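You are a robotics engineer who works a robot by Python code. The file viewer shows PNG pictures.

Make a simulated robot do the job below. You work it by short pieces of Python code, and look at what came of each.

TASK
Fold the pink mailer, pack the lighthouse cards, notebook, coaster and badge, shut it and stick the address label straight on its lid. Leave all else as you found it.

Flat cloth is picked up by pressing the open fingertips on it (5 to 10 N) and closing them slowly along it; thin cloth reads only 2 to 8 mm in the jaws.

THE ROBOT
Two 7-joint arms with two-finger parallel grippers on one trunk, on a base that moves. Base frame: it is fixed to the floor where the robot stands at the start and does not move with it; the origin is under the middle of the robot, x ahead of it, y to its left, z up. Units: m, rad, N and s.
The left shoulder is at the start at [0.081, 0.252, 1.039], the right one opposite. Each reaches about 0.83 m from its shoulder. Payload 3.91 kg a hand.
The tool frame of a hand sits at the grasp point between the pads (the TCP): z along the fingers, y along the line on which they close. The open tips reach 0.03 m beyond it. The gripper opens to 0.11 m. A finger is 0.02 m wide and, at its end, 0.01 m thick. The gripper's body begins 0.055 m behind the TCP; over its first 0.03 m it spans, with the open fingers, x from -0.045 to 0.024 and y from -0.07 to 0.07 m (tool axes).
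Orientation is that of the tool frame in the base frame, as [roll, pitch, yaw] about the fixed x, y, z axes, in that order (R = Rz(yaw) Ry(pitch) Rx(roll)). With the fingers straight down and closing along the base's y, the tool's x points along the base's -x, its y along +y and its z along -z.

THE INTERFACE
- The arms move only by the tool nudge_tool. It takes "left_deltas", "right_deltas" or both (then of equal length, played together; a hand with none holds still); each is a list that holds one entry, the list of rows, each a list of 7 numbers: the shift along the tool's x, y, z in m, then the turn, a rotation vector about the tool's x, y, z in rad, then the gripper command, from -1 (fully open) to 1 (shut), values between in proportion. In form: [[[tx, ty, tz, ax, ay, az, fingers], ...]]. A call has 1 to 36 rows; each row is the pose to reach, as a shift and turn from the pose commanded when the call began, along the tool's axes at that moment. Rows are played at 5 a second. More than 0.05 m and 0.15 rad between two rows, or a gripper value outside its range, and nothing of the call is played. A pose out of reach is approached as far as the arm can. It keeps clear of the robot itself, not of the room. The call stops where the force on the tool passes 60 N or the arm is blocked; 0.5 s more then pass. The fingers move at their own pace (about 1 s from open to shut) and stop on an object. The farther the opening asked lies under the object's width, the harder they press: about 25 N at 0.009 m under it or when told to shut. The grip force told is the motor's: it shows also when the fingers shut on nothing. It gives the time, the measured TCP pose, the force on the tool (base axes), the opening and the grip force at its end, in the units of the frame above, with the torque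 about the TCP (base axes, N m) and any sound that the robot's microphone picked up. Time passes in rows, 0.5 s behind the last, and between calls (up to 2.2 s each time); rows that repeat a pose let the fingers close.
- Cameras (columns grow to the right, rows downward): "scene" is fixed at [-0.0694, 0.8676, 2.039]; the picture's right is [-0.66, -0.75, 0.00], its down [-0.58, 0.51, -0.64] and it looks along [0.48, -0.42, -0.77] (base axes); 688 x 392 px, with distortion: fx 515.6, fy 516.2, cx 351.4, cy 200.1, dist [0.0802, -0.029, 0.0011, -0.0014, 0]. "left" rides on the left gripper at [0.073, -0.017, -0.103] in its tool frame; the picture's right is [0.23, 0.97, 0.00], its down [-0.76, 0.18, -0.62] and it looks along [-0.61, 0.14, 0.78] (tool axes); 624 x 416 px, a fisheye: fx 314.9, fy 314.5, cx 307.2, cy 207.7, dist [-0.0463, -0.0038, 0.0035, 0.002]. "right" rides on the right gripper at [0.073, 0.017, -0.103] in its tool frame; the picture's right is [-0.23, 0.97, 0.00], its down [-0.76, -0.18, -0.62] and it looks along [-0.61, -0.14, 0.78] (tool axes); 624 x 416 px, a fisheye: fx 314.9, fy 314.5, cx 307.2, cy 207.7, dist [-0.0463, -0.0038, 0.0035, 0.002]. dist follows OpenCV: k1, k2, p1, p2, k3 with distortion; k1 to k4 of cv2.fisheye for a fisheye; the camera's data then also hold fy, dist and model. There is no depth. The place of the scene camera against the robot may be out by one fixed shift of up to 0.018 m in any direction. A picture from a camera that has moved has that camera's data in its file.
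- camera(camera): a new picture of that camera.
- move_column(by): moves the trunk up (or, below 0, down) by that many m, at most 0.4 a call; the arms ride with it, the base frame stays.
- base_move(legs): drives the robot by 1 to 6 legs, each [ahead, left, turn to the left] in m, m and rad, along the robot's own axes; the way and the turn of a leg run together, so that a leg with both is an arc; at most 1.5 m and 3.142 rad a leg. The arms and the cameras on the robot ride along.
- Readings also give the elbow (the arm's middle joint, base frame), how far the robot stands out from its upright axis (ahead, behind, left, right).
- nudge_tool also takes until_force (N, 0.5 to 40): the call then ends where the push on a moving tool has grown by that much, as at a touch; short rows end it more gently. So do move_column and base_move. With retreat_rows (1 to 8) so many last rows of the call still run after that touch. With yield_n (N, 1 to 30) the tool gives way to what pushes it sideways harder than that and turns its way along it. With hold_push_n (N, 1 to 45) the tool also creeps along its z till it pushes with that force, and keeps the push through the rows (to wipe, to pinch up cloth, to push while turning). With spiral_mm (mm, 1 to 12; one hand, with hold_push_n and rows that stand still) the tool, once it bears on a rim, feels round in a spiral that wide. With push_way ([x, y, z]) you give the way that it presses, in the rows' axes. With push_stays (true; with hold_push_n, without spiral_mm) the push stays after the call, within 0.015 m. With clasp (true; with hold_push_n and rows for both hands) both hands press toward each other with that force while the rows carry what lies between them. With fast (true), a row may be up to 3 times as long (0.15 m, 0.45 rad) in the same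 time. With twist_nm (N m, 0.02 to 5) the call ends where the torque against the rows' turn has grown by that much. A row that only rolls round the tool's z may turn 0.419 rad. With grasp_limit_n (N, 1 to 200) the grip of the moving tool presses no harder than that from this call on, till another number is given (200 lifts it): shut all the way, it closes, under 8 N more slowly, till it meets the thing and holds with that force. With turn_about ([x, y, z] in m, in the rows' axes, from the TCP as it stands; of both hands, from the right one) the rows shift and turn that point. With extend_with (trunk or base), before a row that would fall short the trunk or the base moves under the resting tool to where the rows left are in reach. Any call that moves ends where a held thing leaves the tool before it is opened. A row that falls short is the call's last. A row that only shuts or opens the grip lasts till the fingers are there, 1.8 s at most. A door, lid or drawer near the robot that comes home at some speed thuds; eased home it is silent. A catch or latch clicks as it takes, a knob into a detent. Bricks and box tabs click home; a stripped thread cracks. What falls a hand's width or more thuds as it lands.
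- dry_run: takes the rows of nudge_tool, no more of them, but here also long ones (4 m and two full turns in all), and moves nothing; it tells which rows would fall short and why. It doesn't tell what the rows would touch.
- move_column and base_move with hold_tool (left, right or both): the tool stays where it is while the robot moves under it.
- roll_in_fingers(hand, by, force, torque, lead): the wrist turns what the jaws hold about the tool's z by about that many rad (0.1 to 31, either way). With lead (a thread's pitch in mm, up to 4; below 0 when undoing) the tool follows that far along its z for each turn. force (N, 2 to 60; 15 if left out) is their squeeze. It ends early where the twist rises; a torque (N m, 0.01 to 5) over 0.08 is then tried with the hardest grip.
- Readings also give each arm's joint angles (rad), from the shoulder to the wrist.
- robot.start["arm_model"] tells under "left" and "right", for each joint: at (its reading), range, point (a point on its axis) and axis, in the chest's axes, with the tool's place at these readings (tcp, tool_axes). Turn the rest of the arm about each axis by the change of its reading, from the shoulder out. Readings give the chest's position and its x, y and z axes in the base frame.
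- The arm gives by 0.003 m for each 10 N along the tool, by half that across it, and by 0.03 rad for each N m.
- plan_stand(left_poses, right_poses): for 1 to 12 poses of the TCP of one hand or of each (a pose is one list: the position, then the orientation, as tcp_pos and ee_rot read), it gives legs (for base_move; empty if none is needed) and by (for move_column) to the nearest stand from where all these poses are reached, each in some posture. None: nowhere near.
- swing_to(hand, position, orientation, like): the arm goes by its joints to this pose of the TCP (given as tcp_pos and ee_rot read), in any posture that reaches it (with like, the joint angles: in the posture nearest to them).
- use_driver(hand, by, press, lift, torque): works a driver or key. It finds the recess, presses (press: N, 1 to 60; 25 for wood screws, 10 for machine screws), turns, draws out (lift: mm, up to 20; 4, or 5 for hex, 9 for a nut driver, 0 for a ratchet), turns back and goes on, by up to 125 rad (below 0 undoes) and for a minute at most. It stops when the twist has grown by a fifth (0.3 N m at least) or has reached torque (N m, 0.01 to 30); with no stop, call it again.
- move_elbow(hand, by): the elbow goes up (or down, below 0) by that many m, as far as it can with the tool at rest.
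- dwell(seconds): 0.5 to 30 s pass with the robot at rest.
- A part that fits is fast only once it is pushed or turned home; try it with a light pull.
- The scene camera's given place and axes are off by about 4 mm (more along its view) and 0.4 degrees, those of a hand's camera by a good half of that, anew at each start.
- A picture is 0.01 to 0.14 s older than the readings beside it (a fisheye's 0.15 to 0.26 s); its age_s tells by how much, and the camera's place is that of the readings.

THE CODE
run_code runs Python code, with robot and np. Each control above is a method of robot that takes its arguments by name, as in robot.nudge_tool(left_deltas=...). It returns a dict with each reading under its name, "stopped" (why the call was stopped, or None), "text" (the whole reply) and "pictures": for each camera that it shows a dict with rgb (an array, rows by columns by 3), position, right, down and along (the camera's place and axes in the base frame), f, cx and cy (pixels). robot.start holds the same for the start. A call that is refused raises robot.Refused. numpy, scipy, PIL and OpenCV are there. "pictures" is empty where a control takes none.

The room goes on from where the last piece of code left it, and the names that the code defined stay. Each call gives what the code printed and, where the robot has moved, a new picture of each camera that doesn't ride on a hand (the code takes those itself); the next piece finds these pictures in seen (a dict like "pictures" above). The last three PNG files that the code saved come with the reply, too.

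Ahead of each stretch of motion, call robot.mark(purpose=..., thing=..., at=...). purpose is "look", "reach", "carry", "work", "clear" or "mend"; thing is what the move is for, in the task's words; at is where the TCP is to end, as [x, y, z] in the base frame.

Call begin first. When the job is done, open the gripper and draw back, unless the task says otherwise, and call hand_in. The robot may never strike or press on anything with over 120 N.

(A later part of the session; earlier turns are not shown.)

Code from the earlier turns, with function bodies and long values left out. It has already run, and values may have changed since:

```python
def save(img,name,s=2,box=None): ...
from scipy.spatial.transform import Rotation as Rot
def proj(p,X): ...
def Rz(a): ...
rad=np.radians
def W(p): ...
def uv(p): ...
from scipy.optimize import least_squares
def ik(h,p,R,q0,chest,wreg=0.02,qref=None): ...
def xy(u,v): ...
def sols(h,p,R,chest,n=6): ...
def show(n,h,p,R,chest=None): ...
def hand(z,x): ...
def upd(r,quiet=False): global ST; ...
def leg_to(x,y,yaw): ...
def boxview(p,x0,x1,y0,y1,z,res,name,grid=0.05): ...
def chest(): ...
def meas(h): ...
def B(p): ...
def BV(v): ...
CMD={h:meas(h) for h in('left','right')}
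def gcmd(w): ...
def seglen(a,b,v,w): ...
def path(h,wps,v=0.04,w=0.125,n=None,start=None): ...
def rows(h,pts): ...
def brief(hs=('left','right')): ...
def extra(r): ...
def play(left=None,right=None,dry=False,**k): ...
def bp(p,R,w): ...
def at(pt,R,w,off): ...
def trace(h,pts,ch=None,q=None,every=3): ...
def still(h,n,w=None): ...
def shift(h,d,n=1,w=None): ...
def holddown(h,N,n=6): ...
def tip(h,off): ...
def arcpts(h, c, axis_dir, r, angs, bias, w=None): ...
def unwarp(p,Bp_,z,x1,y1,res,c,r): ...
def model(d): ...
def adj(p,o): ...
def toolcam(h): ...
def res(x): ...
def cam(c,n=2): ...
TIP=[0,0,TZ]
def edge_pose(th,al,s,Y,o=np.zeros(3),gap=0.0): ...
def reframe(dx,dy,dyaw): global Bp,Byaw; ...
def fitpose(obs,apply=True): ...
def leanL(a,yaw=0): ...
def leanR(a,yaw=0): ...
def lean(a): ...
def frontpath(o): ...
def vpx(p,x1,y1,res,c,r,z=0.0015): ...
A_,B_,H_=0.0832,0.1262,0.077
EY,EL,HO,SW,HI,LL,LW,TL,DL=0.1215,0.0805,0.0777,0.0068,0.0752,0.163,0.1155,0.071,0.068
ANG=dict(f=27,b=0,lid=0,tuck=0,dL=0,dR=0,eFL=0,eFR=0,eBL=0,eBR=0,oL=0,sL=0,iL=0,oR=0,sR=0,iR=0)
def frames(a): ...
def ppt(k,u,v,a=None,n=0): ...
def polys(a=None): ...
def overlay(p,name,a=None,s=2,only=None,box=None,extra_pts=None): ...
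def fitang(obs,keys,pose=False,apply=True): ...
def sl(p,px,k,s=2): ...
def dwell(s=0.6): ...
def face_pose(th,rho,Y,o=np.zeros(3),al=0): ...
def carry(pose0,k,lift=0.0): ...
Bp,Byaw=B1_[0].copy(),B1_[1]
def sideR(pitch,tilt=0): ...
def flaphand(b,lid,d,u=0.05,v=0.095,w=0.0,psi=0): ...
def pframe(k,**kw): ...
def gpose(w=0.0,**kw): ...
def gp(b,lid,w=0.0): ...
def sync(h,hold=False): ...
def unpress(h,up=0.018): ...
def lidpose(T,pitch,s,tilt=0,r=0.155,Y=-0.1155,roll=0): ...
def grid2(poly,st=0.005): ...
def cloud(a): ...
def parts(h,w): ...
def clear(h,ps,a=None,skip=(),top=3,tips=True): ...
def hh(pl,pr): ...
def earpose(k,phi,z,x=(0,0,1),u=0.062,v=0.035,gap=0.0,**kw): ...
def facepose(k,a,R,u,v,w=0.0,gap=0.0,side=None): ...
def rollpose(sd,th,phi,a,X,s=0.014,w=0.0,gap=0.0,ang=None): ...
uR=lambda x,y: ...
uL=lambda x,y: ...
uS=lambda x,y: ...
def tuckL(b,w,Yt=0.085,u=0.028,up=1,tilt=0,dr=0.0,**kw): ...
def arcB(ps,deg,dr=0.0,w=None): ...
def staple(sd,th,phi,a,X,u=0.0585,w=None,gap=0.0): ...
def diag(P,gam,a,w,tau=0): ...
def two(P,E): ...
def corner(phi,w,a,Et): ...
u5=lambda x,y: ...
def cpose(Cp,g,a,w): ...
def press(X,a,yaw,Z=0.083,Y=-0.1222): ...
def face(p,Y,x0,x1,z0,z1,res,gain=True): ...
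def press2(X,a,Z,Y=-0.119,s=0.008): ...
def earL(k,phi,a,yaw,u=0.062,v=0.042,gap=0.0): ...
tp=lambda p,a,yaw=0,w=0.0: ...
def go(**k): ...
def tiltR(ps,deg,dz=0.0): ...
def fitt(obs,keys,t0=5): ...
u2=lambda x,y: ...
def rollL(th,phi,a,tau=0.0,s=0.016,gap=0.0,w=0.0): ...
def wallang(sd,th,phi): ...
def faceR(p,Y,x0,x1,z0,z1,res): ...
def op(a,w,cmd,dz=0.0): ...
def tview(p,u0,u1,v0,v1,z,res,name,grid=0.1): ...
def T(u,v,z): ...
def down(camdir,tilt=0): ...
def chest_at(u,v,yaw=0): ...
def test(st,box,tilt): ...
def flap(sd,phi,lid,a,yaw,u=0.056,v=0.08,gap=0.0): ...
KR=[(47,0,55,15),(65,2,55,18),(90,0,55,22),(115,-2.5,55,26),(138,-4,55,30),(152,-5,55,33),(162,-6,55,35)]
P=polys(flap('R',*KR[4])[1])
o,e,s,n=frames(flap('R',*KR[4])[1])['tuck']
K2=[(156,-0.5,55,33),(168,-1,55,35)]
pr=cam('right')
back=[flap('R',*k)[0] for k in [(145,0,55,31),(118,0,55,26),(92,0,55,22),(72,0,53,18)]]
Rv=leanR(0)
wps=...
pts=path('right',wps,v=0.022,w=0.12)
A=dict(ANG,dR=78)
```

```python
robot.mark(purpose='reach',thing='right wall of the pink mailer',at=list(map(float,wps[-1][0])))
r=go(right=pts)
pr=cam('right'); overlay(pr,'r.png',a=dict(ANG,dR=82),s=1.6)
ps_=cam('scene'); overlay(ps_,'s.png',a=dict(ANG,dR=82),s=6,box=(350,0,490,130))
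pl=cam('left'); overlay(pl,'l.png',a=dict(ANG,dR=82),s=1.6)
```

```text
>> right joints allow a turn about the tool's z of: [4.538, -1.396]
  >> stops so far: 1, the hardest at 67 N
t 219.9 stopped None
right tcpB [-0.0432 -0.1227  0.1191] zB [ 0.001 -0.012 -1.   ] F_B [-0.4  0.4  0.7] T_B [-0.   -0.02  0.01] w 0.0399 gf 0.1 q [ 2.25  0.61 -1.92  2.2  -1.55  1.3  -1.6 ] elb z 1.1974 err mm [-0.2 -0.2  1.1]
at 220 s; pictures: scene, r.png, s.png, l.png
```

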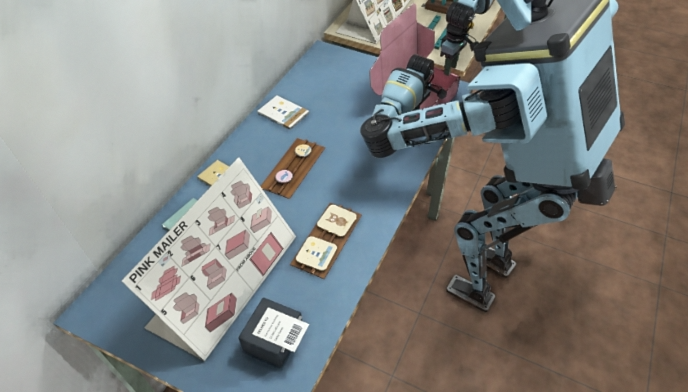

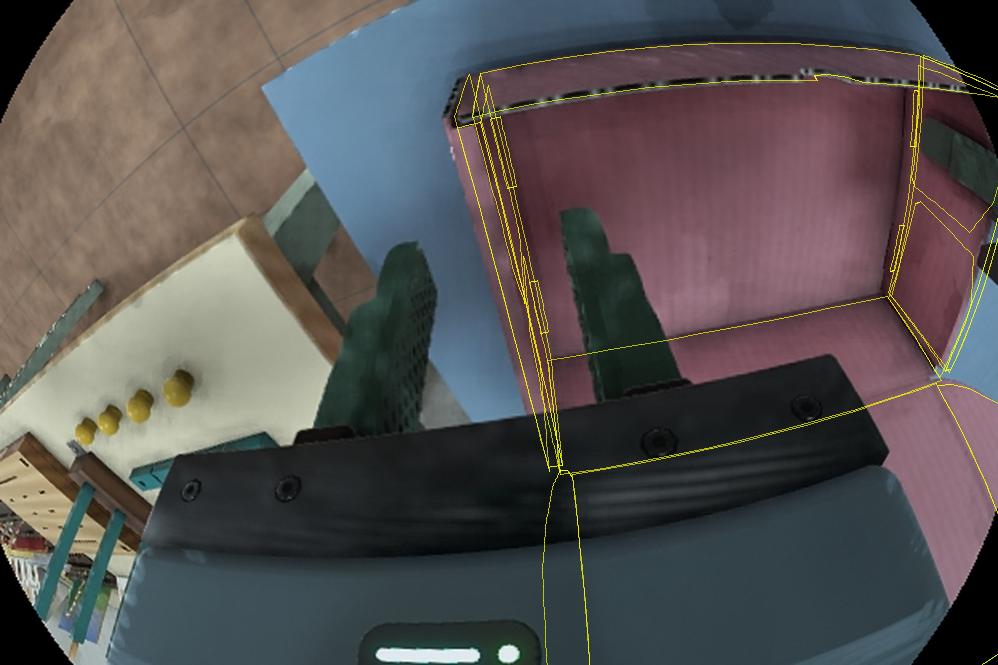

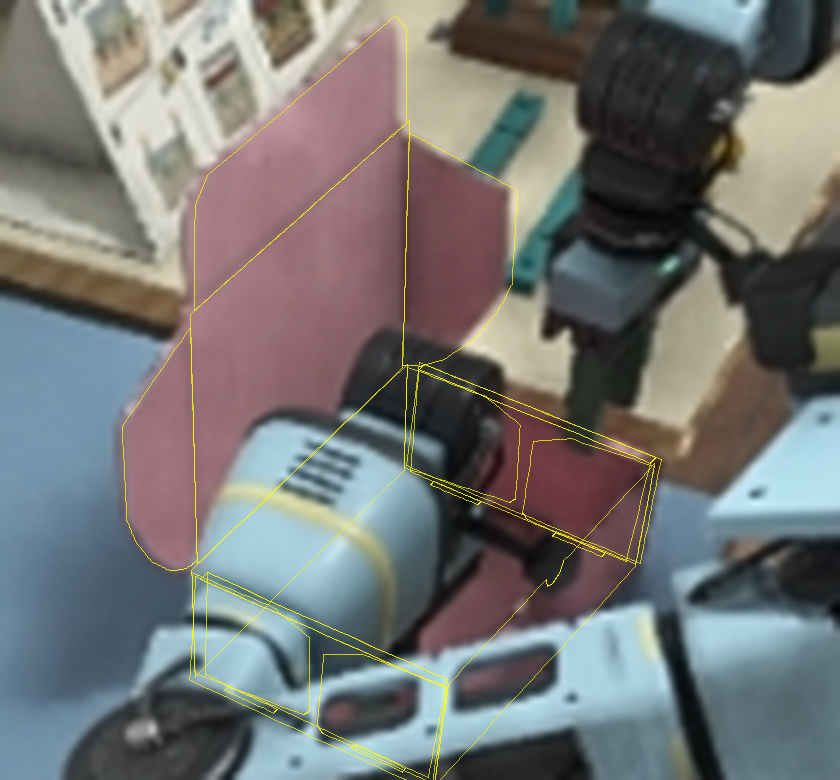

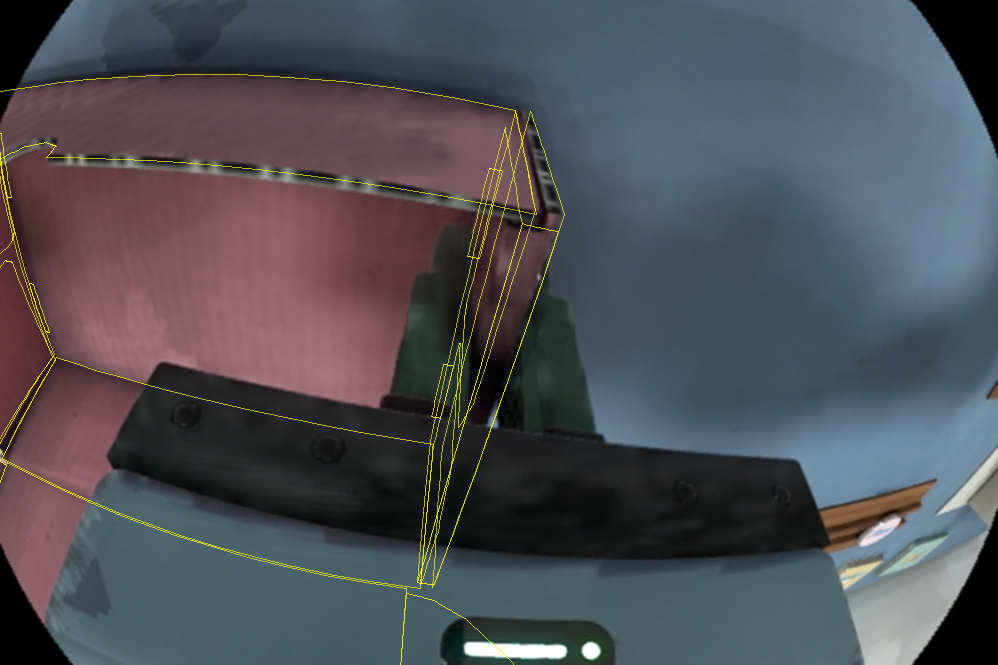

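```python
ANG['dR']=83
g=bp((-0.043,-0.1240,0.060),Rv,0.026)
robot.mark(purpose='reach',thing='right wall of the pink mailer',at=list(map(float,g[0])))
pts=path('right',[bp((-0.043,-0.124,0.095),Rv,0.036),g],v=0.022)
r=go(right=pts+[(g[0],g[1],0.0)]*2)
robot.mark(purpose='work',thing='pink mailer, held down by its right wall',at=list(map(float,g[0])))
r=holddown('right',18,n=4)
brief()
```

```text
>> left_mean force: [-1.29, 2.51, 17.57]
  >> right_mean force: [-0.63, 1.18, 0.14]
  >> right joints allow a turn about the tool's z of: [4.538, -1.396]
  >> stops so far: 1, the hardest at 67 N
t 221.6 stopped None
right tcpB [-0.0433 -0.1242  0.0586] zB [ 0.005 -0.007 -1.   ] F_B [ 0.5  0.6 -0.7] T_B [ 0.21 -0.02 -0.01] w 0.0089 gf 25.3 q [ 2.12  0.59 -2.    2.15 -1.72  1.22 -1.57] elb z 1.1608 err mm [-0.3 -0.2 -1.4]
  >> left_mean force: [-0.28, 2.81, 16.93]
  >> right_mean force: [-0.95, -0.43, 15.24]
  >> right_still pressing with: 18
  >> right joints allow a turn about the tool's z of: [4.712, -1.396]
  >> stops so far: 1, the hardest at 67 N
t 222.6 stopped None
right tcpB [-0.0432 -0.124   0.0586] zB [ 0.005 -0.009 -1.   ] F_B [-1.7 -2.4 19.1] T_B [ 0.08  0.18 -0.02] w 0.0089 gf 24.9 q [ 2.11  0.59 -2.    2.15 -1.72  1.22 -1.58] elb z 1.1618 err mm [-0.3 -0.3  5.7]
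left tcpB [-0.0432  0.1225  0.0563] zB [ 0.011  0.008 -1.   ] F_B [-0.2  3.2 18. ] T_B [ 0.01 -0.04  0.1 ] w 0.0092 gf 19.5 q [ 1.55  0.6  -1.38  2.14 -1.96  1.71 -1.66] elb z 1.0193 err mm [-0.1 -0.4  4.4]
right tcpB [-0.0432 -0.124   0.0586] zB [ 0.005 -0.009 -1.   ] F_B [-1.7 -2.4 19.1] T_B [ 0.08  0.18 -0.02] w 0.0089 gf 24.9 q [ 2.11  0.59 -2.    2.15 -1.72  1.22 -1.58] elb z 1.1618 err mm [-0.3 -0.3  5.7]
at 223 s; pictures: scene
```

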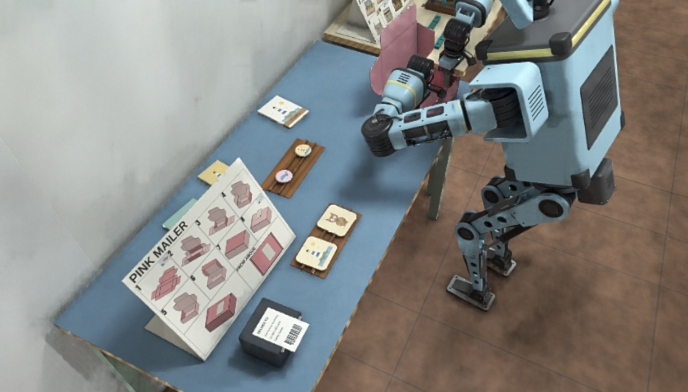

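```python
sync('left',True)
p0=B(meas('left')[0]); RL0=CMD['left'][1]
st=flap('L',0,0,55,0,u=0.05,v=0.056,gap=0.012)[0]
print(B(st[0]+st[1]@TIP))
rel=[(W(p0+[0,0,0.0005]),RL0,0.022),(W(p0+[0,0,0.002]),RL0,0.032)]
wps=[bp((-0.043,0.124,0.105),leanL(0),0.032),bp((-0.040,0.142,0.142),leanL(12),0.025),tp((0.01,0.205,0.135),40,0,0.0),tp((0.075,0.222,0.140),52),tp((0.120,0.214,0.142),55),tp((0.124,0.19,0.138),55),st]
pts=rel+path('left',wps,v=0.03,start=rel[-1])
for i,p in enumerate(pts): print(i,B(p[0]+p[1]@TIP).round(3),round(p[2],3),clear('left',p))
q=trace('left',pts)
KL=[(0,0,55,0,0.05,0.056),(20,3,55,5,0.051,0.06),(45,3,55,13,0.053,0.068),(65,2,55,18,0.054,0.075),(90,0,55,22,0.055,0.08),(115,0,55,26,0.055,0.08),(138,-1,55,30,0.055,0.08),(153,-1.5,55,33,0.055,0.08),(167,-2,55,35,0.055,0.08)]
for k in KL:
    ps,A=flap('L',*k); print(k[:2],B(ps[0]).round(3),clear('left',ps,A,skip=('dL',)),'|',clear('left',ps,A,tips=False,top=2),hh(ps,(*CMD['right'],0.009)))
trace('left',[flap('L',*k)[0] for k in KL],q=q,every=1)
play(left=pts,dry=True)
```

```text
[0.1183 0.1655 0.1324]
0 [-0.043  0.123  0.028] 0.022 fin+/sL 6 fin+/oL 6 tip+/oL 6
1 [-0.043  0.123  0.03 ] 0.032 fin+/sL 11 fin+/oL 11 tip+/oL 11
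2 [-0.043  0.123  0.06 ] 0.032 tip-/iL 11 tip-/sL 11 fin-/sL 11
3 [-0.043  0.124  0.087] 0.03 tip-/sL 12 tip-/iL 12 tip+/sL 14
4 [-0.041  0.133  0.11 ] 0.026 tip-/iL 32 tip-/sL 32 tip-/oL 33
5 [-0.036  0.145  0.119] 0.021 tip-/sL 43 tip-/oL 43 tip-/iL 45
6 [-0.026  0.163  0.125] 0.015 tip-/sL 56 tip-/oL 56 tip-/iL 59
7 [-0.012  0.183  0.13 ] 0.008 body/dL 69 tip-/sL 72 tip-/oL 72
8 [0.004 0.2   0.134] 0.002 body/dL 61 tip-/dL 82 fin-/dL 83
9 [0.024 0.213 0.136] 0.0 body/dL 59 tip-/dL 66 tip+/dL 70
10 [0.054 0.222 0.138] 0.0 tip-/dL 45 tip+/dL 51 fin-/dL 53
11 [0.084 0.221 0.14 ] 0.0 tip-/dL 31 tip+/dL 38 fin-/dL 42
12 [0.115 0.215 0.142] 0.0 tip-/dL 27 tip+/dL 33 fin-/dL 38
13 [0.125 0.193 0.139] 0.0 tip-/dL 19 tip+/dL 23 fin-/dL 23
14 [0.118 0.166 0.132] 0.0 fin-/dL 10 tip-/dL 12 fin+/dL 12
   0 [ 1.55  0.6  -1.38  2.14 -1.96  1.71 -1.67] err 0.0000 elbowB [-0.1   0.42  0.22]
   3 [ 1.62  0.63 -1.27  2.19 -1.8   1.75 -1.65] err 0.0000 elbowB [-0.1   0.43  0.24]
   6 [ 1.5   0.95 -1.03  2.22 -1.59  1.45 -1.95] err 0.0000 elbowB [-0.17  0.51  0.25]
   9 [ 1.33  1.11 -0.88  1.97 -1.25  1.22 -2.45] err 0.0000 elbowB [-0.22  0.55  0.25]
   12 [ 1.38  0.9  -0.85  1.54 -1.11  1.3  -2.72] err 0.0000 elbowB [-0.17  0.51  0.23]
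   14 [ 1.39  0.82 -0.89  1.56 -1.17  1.23 -2.65] err 0.0000 elbowB [-0.15  0.49  0.22]
(0, 0) [0.106 0.189 0.15 ] tip-/lid 44 tip+/lid 49 fin-/lid 56 | fin-/dL -2 fin+/dL 1 hands tip-/body 233
(20, 3) [0.084 0.191 0.155] tip-/lid 46 tip+/lid 51 fin-/lid 58 | fin-/dL 3 fin+/dL 6 hands tip-/body 227
(45, 3) [0.058 0.184 0.164] tip-/lid 46 tip+/lid 51 fin-/lid 58 | fin-/dL 6 fin+/dL 12 hands tip-/body 214
(65, 2) [0.043 0.171 0.172] tip-/lid 45 tip+/lid 49 fin-/lid 56 | fin-/dL 9 fin+/dL 16 hands tip-/body 198
(90, 0) [0.033 0.146 0.18 ] tip-/lid 45 tip+/lid 47 fin-/lid 53 | fin-/dL 11 fin+/dL 20 hands tip-/body 172
(115, 0) [0.035 0.119 0.179] tip-/lid 41 tip+/lid 43 body/tuck 46 | fin-/dL 13 fin+/dL 21 hands tip-/body 146
(138, -1) [0.044 0.1   0.179] tip-/lid 32 body/tuck 33 tip+/lid 34 | fin-/dL 13 fin+/dL 20 hands tip-/body 133
(153, -1.5) [0.053 0.09  0.178] tip-/lid 23 body/tuck 24 tip+/lid 25 | fin-/dL 12 fin+/dL 19 hands tip-/body 128
(167, -2) [0.064 0.083 0.177] tip-/lid 12 tip+/lid 14 body/tuck 14 | fin-/dL 11 body/tuck 14 hands tip-/body 129
   0 [ 1.37  0.85 -0.89  1.62 -1.17  1.21 -2.63] err 0.0000 elbowB [-0.16  0.49  0.22]
   1 [ 1.32  0.94 -0.87  1.78 -1.2   1.09 -2.5 ] err 0.0000 elbowB [-0.18  0.51  0.22]
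   2 [ 1.29  1.04 -0.88  1.99 -1.32  0.92 -2.26] err 0.0001 elbowB [-0.21  0.54  0.23]
   3 [ 1.29  1.08 -0.91  2.11 -1.46  0.84 -2.04] err 0.0001 elbowB [-0.22  0.54  0.24]
   4 [ 1.33  1.05 -0.95  2.2  -1.66  0.81 -1.79] err 0.0001 elbowB [-0.21  0.54  0.24]
   5 [ 1.35  0.97 -0.99  2.24 -1.87  0.83 -1.55] err 0.0000 elbowB [-0.19  0.52  0.23]
   6 [ 1.36  0.9  -1.01  2.23 -2.03  0.88 -1.39] err 0.0000 elbowB [-0.17  0.5   0.22]
   7 [ 1.37  0.84 -1.01  2.22 -2.12  0.91 -1.3 ] err 0.0000 elbowB [-0.16  0.49  0.21]
   8 [ 1.37  0.8  -1.02  2.19 -2.17  0.93 -1.26] err 0.0000 elbowB [-0.15  0.48  0.21]
15 rows: every row is in reach
at 223 s; pictures: scene
```

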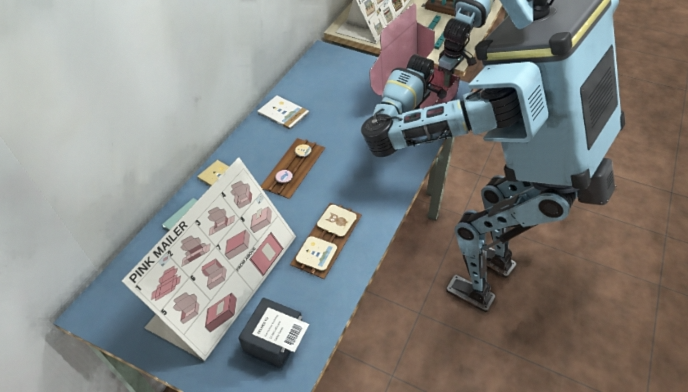

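```python
rel=[(W(p0),RL0,0.016),(W(p0),RL0,0.032)]
pts=rel+path('left',wps,v=0.03,start=rel[-1])
robot.mark(purpose='reach',thing='left dust flap of the pink mailer',at=list(map(float,st[0])))
r=go(left=pts); sync('left'); print(tip('left',TIP))
pl=cam('left'); overlay(pl,'l.png',s=1.6)
ps_=cam('scene'); overlay(ps_,'s.png',s=6,box=(340,0,490,130))
```

```text
>> right_still pressing with: 18
  >> left joints allow a turn about the tool's z of: [0.349, -6.283]
  >> stops so far: 1, the hardest at 67 N
t 226.8 stopped None
left tcpB [0.118  0.1874 0.1499] zB [-0.002 -0.818 -0.575] F_B [ 0.5  0.3 -0.7] T_B [-0.02 -0.04 -0.02] w 0.0 gf 19.0 q [ 1.39  0.82 -0.87  1.57 -1.18  1.24 -2.63] elb z 1.0144 err mm [-0.3 -1.5  1.1]
[0.1179 0.1641 0.1335]
at 227 s; pictures: scene, l.png, s.png
```

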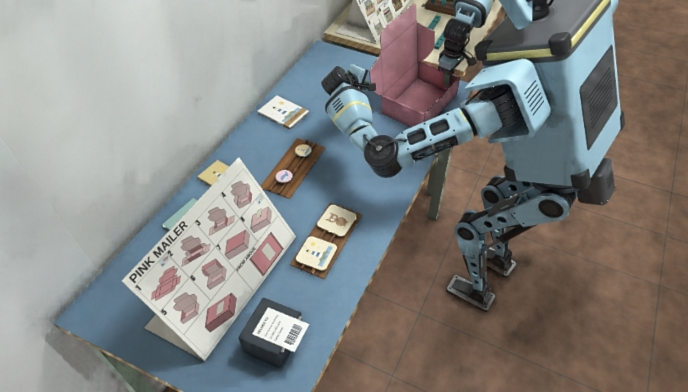

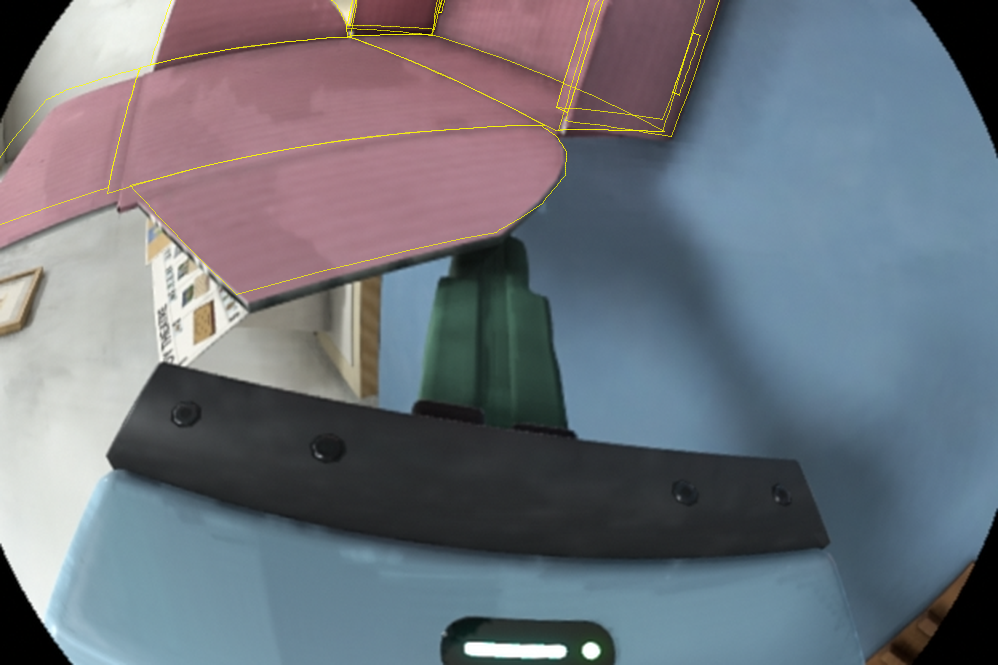

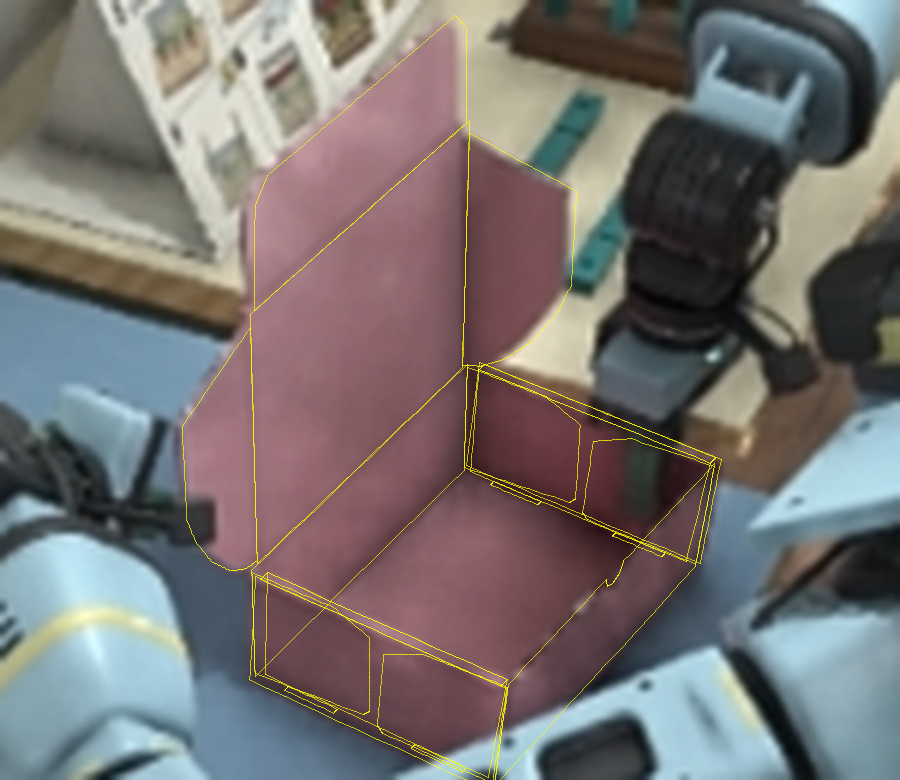

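```python
KL=[(0,-2,55,0,0.05,0.056),(20,1,55,5,0.051,0.06),(45,1,55,13,0.053,0.068),(65,0,55,18,0.054,0.075),(90,-1,55,22,0.055,0.08),(115,-2,55,26,0.055,0.08),(138,-2.5,55,30,0.055,0.08),(153,-3,55,33,0.055,0.08),(167,-4,55,35,0.055,0.08)]
wps=[flap('L',*k)[0] for k in KL]
robot.mark(purpose='work',thing='left dust flap of the pink mailer',at=list(map(float,wps[4][0])))
r=go(left=path('left',wps[:5],v=0.016,w=0.1))
pl=cam('left'); overlay(pl,'l.png',a=flap('L',*KL[4])[1],s=1.6)
```

```text
>> right_still pressing with: 18
  >> left joints allow a turn about the tool's z of: [1.222, -4.712]
  >> stops so far: 1, the hardest at 67 N
t 228.7 stopped None
left tcpB [0.034  0.151  0.1814] zB [ 0.314 -0.758 -0.572] F_B [4.4 7.  2. ] T_B [ 0.1  -0.05 -0.02] w 0.0 gf 18.9 q [ 1.29  1.05 -0.9   2.2  -1.66  0.83 -1.8 ] elb z 1.0354 err mm [-0.9  4.5  1. ]
at 229 s; pictures: scene, l.png
```

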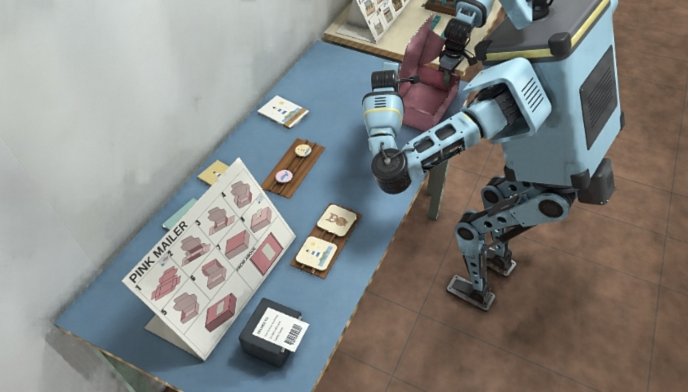

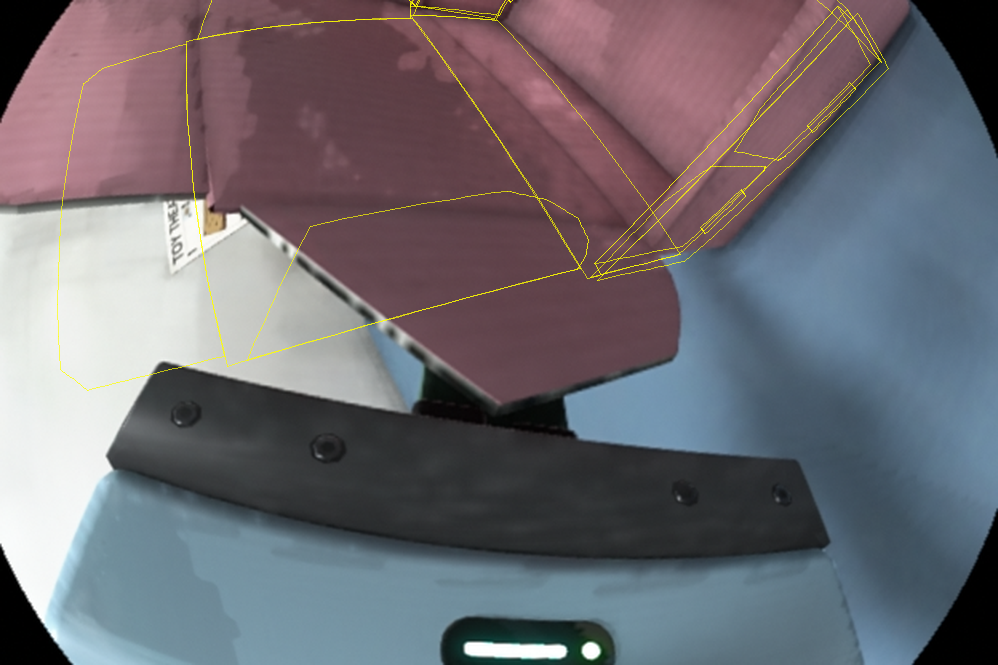

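```python
brief()
pl=cam('left'); pr=cam('right'); ps_=cam('scene')
A=dict(ANG,b=90,lid=35,dL=10)
overlay(pl,'l.png',a=A,s=1.6); overlay(pr,'r.png',a=A,s=1.6); overlay(ps_,'s.png',a=A,s=6,box=(350,0,500,140))
```

```text
left tcpB [0.034  0.151  0.1814] zB [ 0.314 -0.758 -0.572] F_B [4.4 7.  2. ] T_B [ 0.1  -0.05 -0.02] w 0.0 gf 18.9 q [ 1.29  1.05 -0.9   2.2  -1.66  0.83 -1.8 ] elb z 1.0354 err mm [-0.9  4.5  1. ]
right tcpB [-0.0441 -0.1222  0.0577] zB [ 0.007  0.002 -1.   ] F_B [-4.1 -4.3 17. ] T_B [ 0.41 -0.11  0.48] w 0.0111 gf 24.9 q [ 2.12  0.6  -2.    2.16 -1.73  1.21 -1.59] elb z 1.1623 err mm [-1.2  1.4  4.8]
at 229 s; pictures: l.png, r.png, s.png
```

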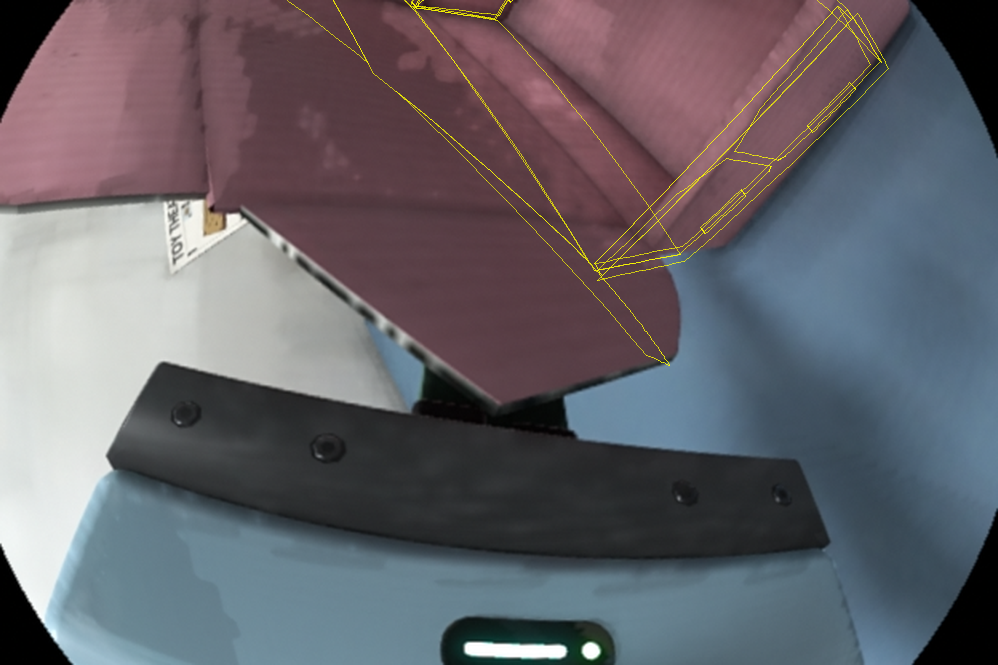

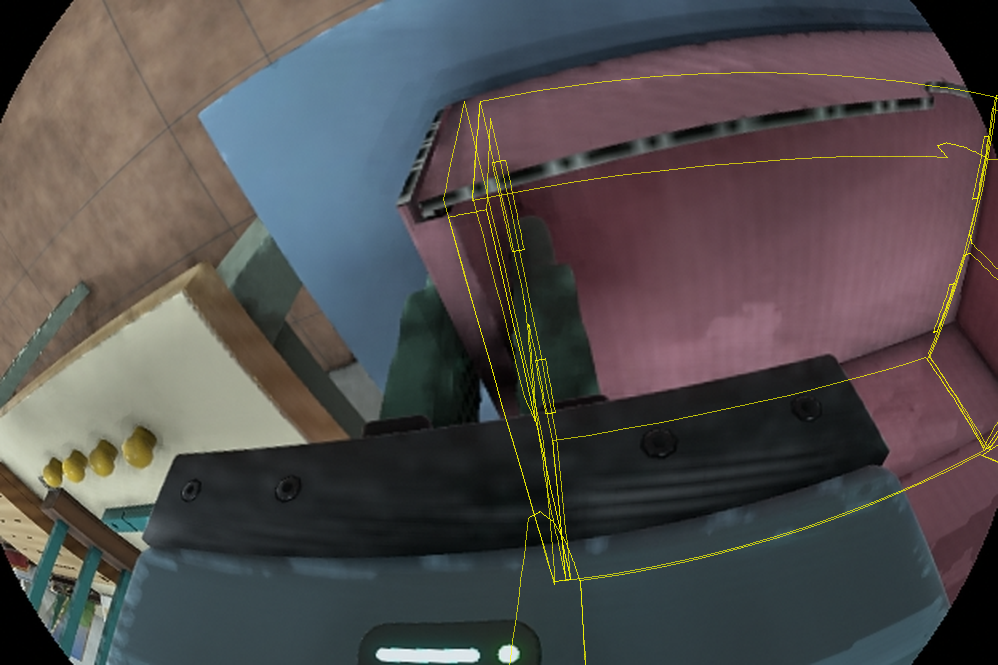

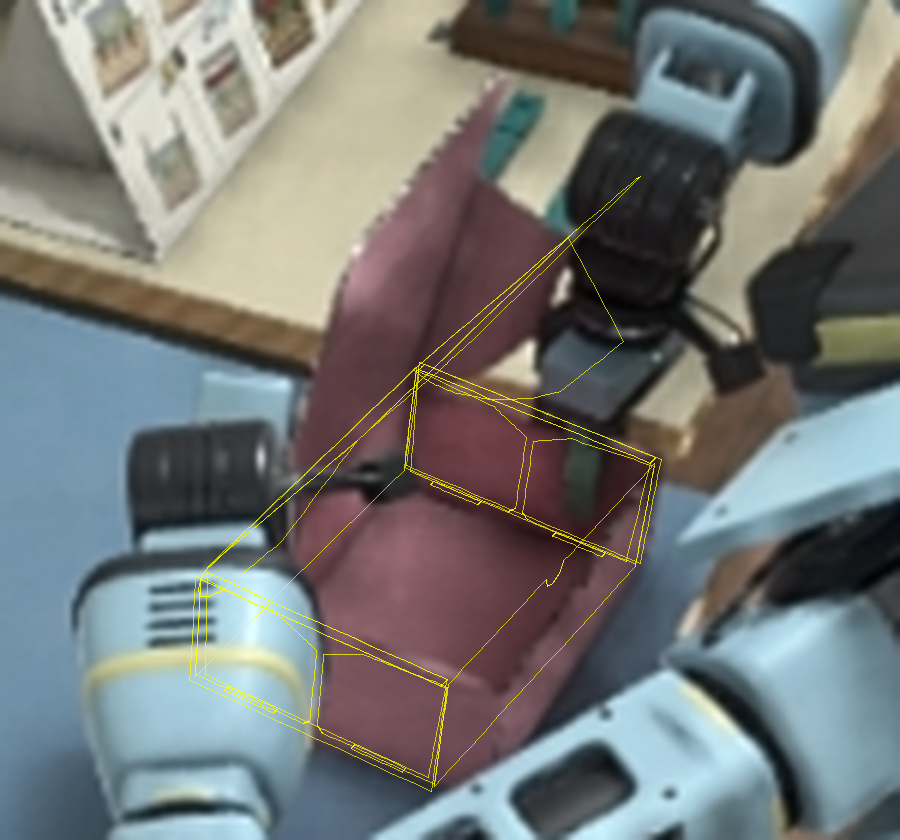

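```python
s=1.6
def U_(x,y,s=1.6,box=(0,0)): return ((x+.5)/s-.5+box[0],(y+.5)/s-.5+box[1])
obs=[(pl,U_(208,208),'lid',LL,LW),(pl,U_(241,208),'dL',0,0.155),(pl,U_(498,407),'dL',0.068,0.132),(pl,U_(675,357),'dL',0.068,0.072),(pl,U_(720,246),None,A_,B_),
(pr,U_(957,322),None,A_-0.001,0.117),(pr,U_(443,110),None,-0.081,-B_),(ps_,U_(478,175,6,(350,0)),'lid',LL,-LW)]
fitang(obs,['lid','dL'],pose=True,apply=False)
ANG0=dict(ANG); ANG['b']=90
fitang(obs,['lid','dL'],pose=True,apply=False)
fitang(obs,['lid','dL','b'],pose=True,apply=False)
ANG.update(ANG0)
```

```text
pose mm,deg [-18.31  -5.48   6.1 ] {'lid': np.float64(16.2), 'dL': np.float64(14.7)} res px [ 13.6   5.4  12.6   5.1   6.7   0.1  -6.8   0.7   2.5  -8.5 -10.6  -2.6 -12.9  -1.6   1.4  -3.5]
pose mm,deg [-17.06  -4.7    5.83] {'lid': np.float64(9.8), 'dL': np.float64(14.2)} res px [ 11.3   4.2  10.6   3.5   5.4   1.6  -4.1  -0.7   1.4  -6.8 -10.9  -1.1 -10.5  -1.    2.   -3.5]
pose mm,deg [-15.6   -4.17   5.43] {'lid': np.float64(0.8), 'dL': np.float64(13.1), 'b': np.float64(96.8)} res px [ 10.2   3.1   9.8   1.8   3.4   3.6  -1.   -2.9  -0.3  -5.2 -11.6   0.8  -8.3  -0.5   2.6  -3.4]
at 229 s; pictures: none, as the robot has not moved
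```

```python
def fit6(obs,keys,a0=None,wt=0.02):
    a0=dict(a0 or ANG)
    def r(x):
        a=dict(a0); a.update(zip(keys,x[6:])); out=[];Q=Rot.from_euler('xyz',x[3:6],degrees=True).as_matrix()
        for p,px,k,u,v in obs:
            P=np.array([u,v,0.0015]) if k is None else ppt(k,u,v,a)
            out+=list(proj(p,W(Q@P+x[:3]/1000))[0]-np.array(px))
        return np.r_[out,x[:6]*wt]
    f=least_squares(r,np.r_[np.zeros(6),[a0[k] for k in keys]]); print('pose',f.x[:6].round(1),dict(zip(keys,f.x[6:].round(1))),'res',f.fun[:-6].round(1))
    Q=Rot.from_euler('xyz',f.x[3:6],degrees=True).as_matrix()
    print('corner z',[(Q@[i*A_,j*B_,0]+f.x[:3]/1000).round(3) for i in(-1,1) for j in(-1,1)])
    return f.x
x=fit6(obs,['lid','dL'],dict(ANG,b=90))
x=fit6(obs,['lid','dL','b'])
save(pl['rgb'],'l.png',1.6)
```

```text
pose [-16.3   1.3   2.1   1.3  -0.5   6.5] {'lid': np.float64(10.6), 'dL': np.float64(16.4)} res [-0.6  0.1 -0.5  0.1  0.4 -0.4 -0.5  0.6  3.5 -0.6 -3.8  0.8  0.9  0.3  2.2 -3.1]
corner z [array([-0.085, -0.133, -0.001]), array([-0.113,  0.117,  0.004]), array([ 0.081, -0.115, -0.   ]), array([0.052, 0.136, 0.006])]
pose [-17.    1.8   5.3   1.4   2.    6.2] {'lid': np.float64(10.1), 'dL': np.float64(16.8), 'b': np.float64(92.7)} res [-0.6  0.1 -0.5  0.   0.3 -0.3 -0.4  0.5  3.5 -0.3 -3.7  0.8  0.8  0.3  2.5 -2.9]
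corner z [array([-0.086, -0.133,  0.005]), array([-0.113,  0.118,  0.011]), array([ 0.079, -0.115, -0.001]), array([0.052, 0.136, 0.006])]
at 229 s; pictures: l.png
```

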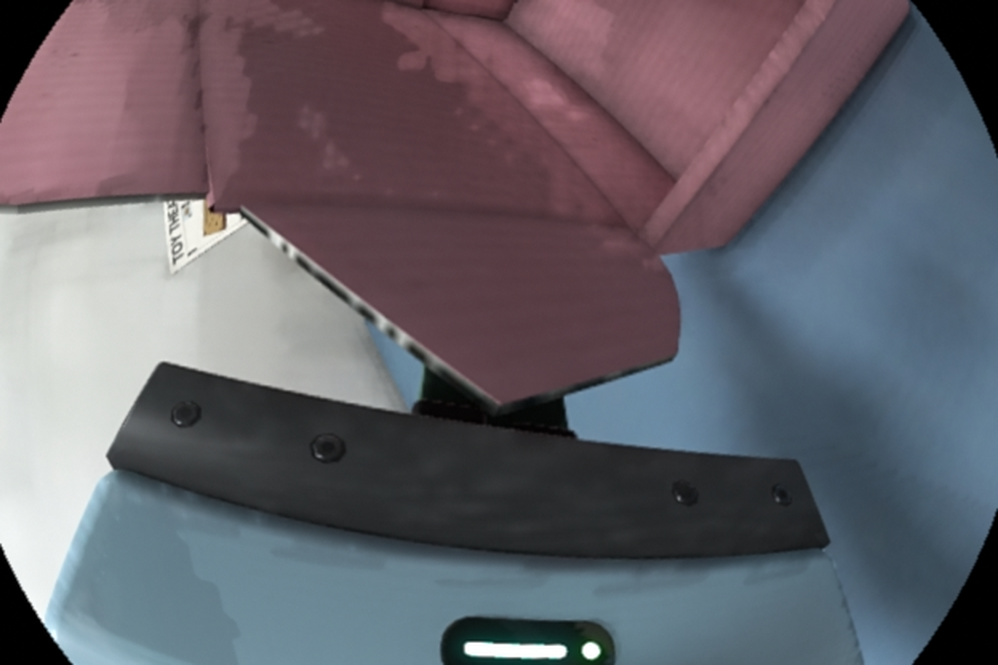

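```python
x=fit6(obs,['lid','dL'],dict(ANG,b=90))
Qf=Rot.from_euler('xyz',x[3:6],degrees=True).as_matrix(); tf=x[:3]/1000
A=dict(ANG,b=90,lid=x[6],dL=x[7]); o,e,s_,n=frames(A)['dL']; o=Qf@o+tf; e=Qf@e; s_=Qf@s_; n=Qf@n
t0=tip('left',TIP); print('tip u,v,n',(t0-o)@e,(t0-o)@s_,(t0-o)@n,'e',e,'n',n)
d=(0.054-(t0-o)@e)*e+(0.083-(t0-o)@s_)*s_
print(d, 'CMD tip',B(CMD['left'][0]+CMD['left'][1]@TIP))
p1=meas('left')[0]+Rz(Byaw)@d
robot.mark(purpose='mend',thing='left dust flap of the pink mailer',at=list(map(float,p1)))
r=go(left=path('left',[(p1,CMD['left'][1],0.0)],v=0.012)); brief(['right'])
pl=cam('left'); pr=cam('right'); ps_=cam('scene')
save(pl['rgb'],'l.png',1.6); save(pr['rgb'],'r.png',1.6); save(ps_['rgb'],'s.png',6,(350,0,500,140))
```

```text
pose [-16.3   1.3   2.1   1.3  -0.5   6.5] {'lid': np.float64(10.6), 'dL': np.float64(16.4)} res [-0.6  0.1 -0.5  0.1  0.4 -0.4 -0.5  0.6  3.5 -0.6 -3.8  0.8  0.9  0.3  2.2 -3.1]
corner z [array([-0.085, -0.133, -0.001]), array([-0.113,  0.117,  0.004]), array([ 0.081, -0.115, -0.   ]), array([0.052, 0.136, 0.006])]
tip u,v,n 0.006513200093533994 0.08083982898474645 -0.008586255686363202 e [-0.3851  0.9223 -0.0322] n [-0.9036 -0.384  -0.1898]
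[-0.0187  0.0437  0.0006] CMD tip [0.0436 0.1248 0.164 ]
  >> right_still pressing with: 18
  >> left joints allow a turn about the tool's z of: [1.047, -4.887]
  >> stops so far: 1, the hardest at 67 N
t 230.0 stopped None
left tcpB [0.0155 0.1957 0.1823] zB [ 0.306 -0.763 -0.57 ] F_B [ 1.9 -0.1  0.5] T_B [-0.01 -0.06  0.02] w 0.0 gf 18.1 q [ 1.23  1.23 -0.86  2.24 -1.46  0.76 -1.98] elb z 1.0645 err mm [0.2 1.  0.3]
right tcpB [-0.0446 -0.1227  0.0569] zB [ 0.007 -0.004 -1.   ] F_B [-3.8 -0.4 20.3] T_B [0.12 0.12 0.67] w 0.0114 gf 25.1 q [ 2.12  0.59 -2.    2.16 -1.73  1.22 -1.59] elb z 1.1586 err mm [-1.6  0.9  4. ]
at 230 s; pictures: scene, l.png, r.png, s.png
```

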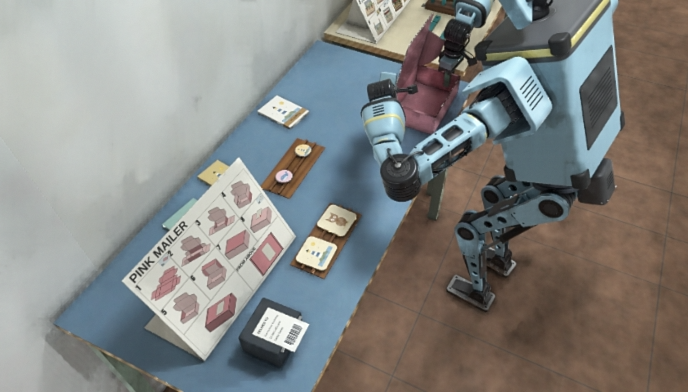

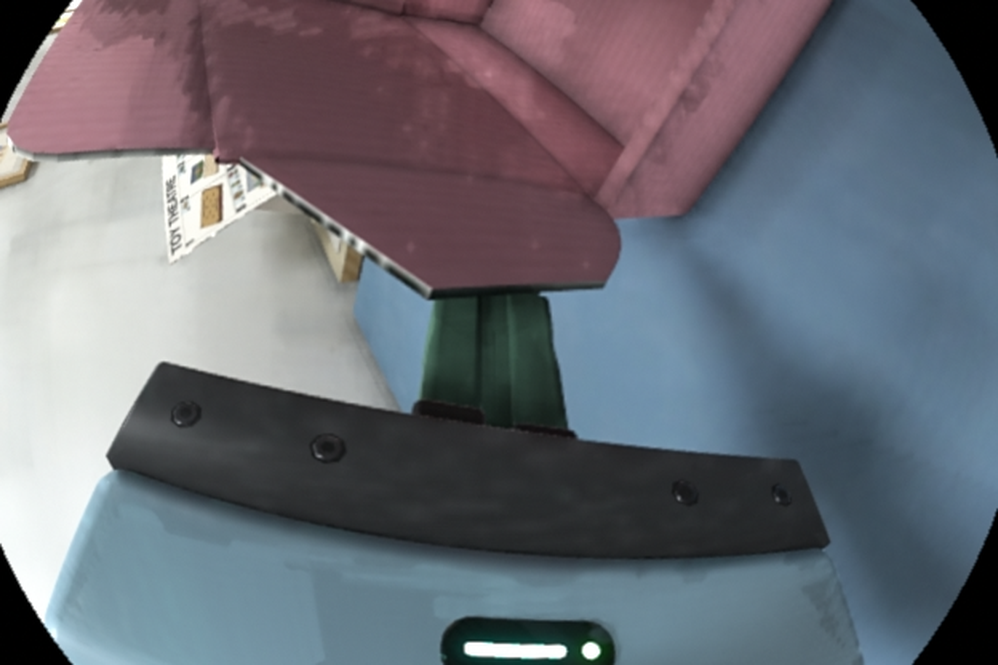

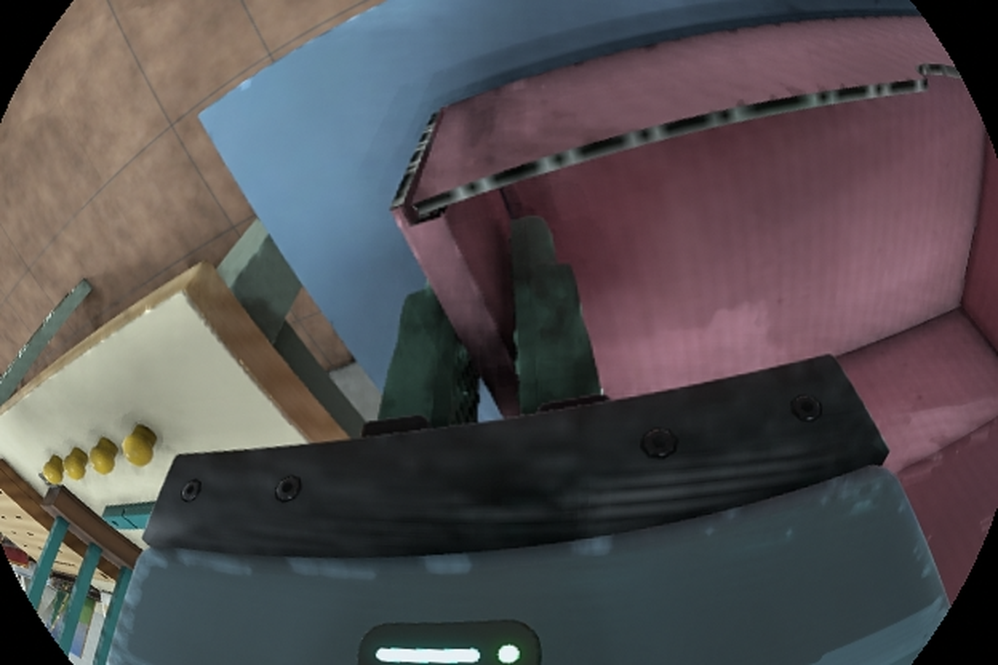

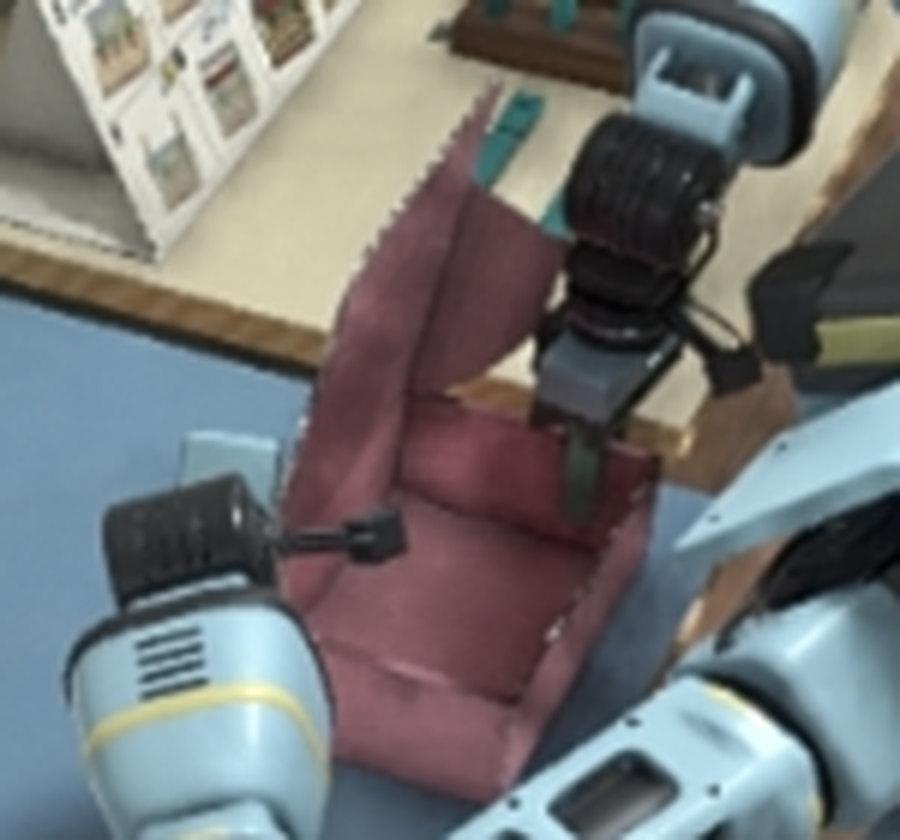

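```python
obs=[(pl,U_(217,158),'lid',LL,LW),(pl,U_(240,161),'dL',0,0.155),(pl,U_(430,293),'dL',0.068,0.132),(pl,U_(604,286),'dL',0.068,0.072),(pl,U_(682,214),None,A_,B_),
(pr,U_(961,308),None,A_-0.001,0.117),(pr,U_(441,111),None,-0.081,-B_),(ps_,U_(472,182,6,(350,0)),'lid',LL,-LW),(ps_,U_(495,803,6,(350,0)),None,-A_,B_),(ps_,U_(397,487,6,(350,0)),None,A_,-0.117)]
x=fit6(obs,['lid','dL'],dict(ANG,b=90))
Qf=Rot.from_euler('xyz',x[3:6],degrees=True).as_matrix(); tf=x[:3]/1000
A=dict(ANG,b=90,lid=x[6],dL=x[7]); o,e,s_,n=frames(A)['dL']; o=Qf@o+tf; e=Qf@e; s_=Qf@s_; n=Qf@n
t0=tip('left',TIP); print('tip',t0,'u,v,n',(t0-o)@e,(t0-o)@s_,(t0-o)@n,'e',e,'n',n,'hinge at v',o+0.083*s_)
print('uv of corners',[uv(W(Qf@[i*A_,j*B_,0]+tf)).round(3) for i in(-1,1) for j in(-1,1)])
```

```text
pose [-23.2   7.2   5.8  -1.    1.7   8. ] {'lid': np.float64(12.6), 'dL': np.float64(12.5)} res [-1.3  0.7  0.9 -0.8  1.3  0.5 -2.2 -1.1  1.  -6.  -1.   0.4  3.8  0.8  1.3 -3.1  0.3  0.4 -0.3 -0. ]
corner z [array([-0.088, -0.129,  0.01 ]), array([-0.123,  0.12 ,  0.006]), array([ 0.077, -0.106,  0.006]), array([0.041, 0.144, 0.001])]
tip [0.0242 0.1739 0.1661] u,v,n 0.038964798781964426 0.08774108358716111 -0.010178094379653542 e [-0.3476  0.9358 -0.0578] n [-0.9182 -0.3523 -0.1813] hinge at v [0.0293 0.1339 0.1618]
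uv of corners [array([ 0.034, -0.732]), array([ 0.041, -0.479]), array([ 0.201, -0.736]), array([ 0.208, -0.484])]
at 230 s; pictures: none, as the robot has not moved
```

```python
H0=o+0.085*s_; e0=e.copy(); n0=n.copy(); psi0=20.3
def arcL(psi,u,a,yaw,dH=(0,0,0),gap=0.0):
    t=rad(psi-psi0); ee=e0*np.cos(t)+n0*np.sin(t); nn=n0*np.cos(t)-e0*np.sin(t); R=leanL(a,yaw); kk=nn@R; sup=0.0095*abs(kk[0])+0.008*abs(kk[1])
    return at(H0+np.array(dH)+u*ee-nn*(sup+0.0015+gap),R,0.0,TIP)
K=[(20.3,0.046,55,20,(0,0,0),0.005),(20.3,0.057,55,16,(0,0,0),0.004),(32,0.056,55,14),(48,0.056,55,12,(0.002,0,0)),(66,0.056,55,12,(0.008,0,0))]
wps=[arcL(*k) for k in K]
for p in wps: print(B(p[0]+p[1]@TIP).round(4))
pts=path('left',wps,v=0.012,w=0.08); trace('left',pts,every=2); play(left=pts,dry=True)
```

```text
[0.0285 0.1829 0.1642]
[0.0234 0.1928 0.1633]
[0.0083 0.187  0.1603]
[-0.0031  0.1793  0.1576]
[-0.0095  0.1657  0.1551]
   0 [ 1.23  1.23 -0.85  2.19 -1.38  0.79 -2.08] err 0.0000 elbowB [-0.25  0.57  0.26]
   2 [ 1.21  1.26 -0.83  2.18 -1.24  0.83 -2.25] err 0.0001 elbowB [-0.26  0.57  0.27]
   4 [ 1.19  1.25 -0.85  2.22 -1.26  0.83 -2.26] err 0.0002 elbowB [-0.26  0.57  0.26]
   5 [ 1.2   1.23 -0.86  2.24 -1.3   0.82 -2.21] err 0.0000 elbowB [-0.26  0.57  0.26]
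6 rows: every row is in reach
at 230 s; pictures: scene
```

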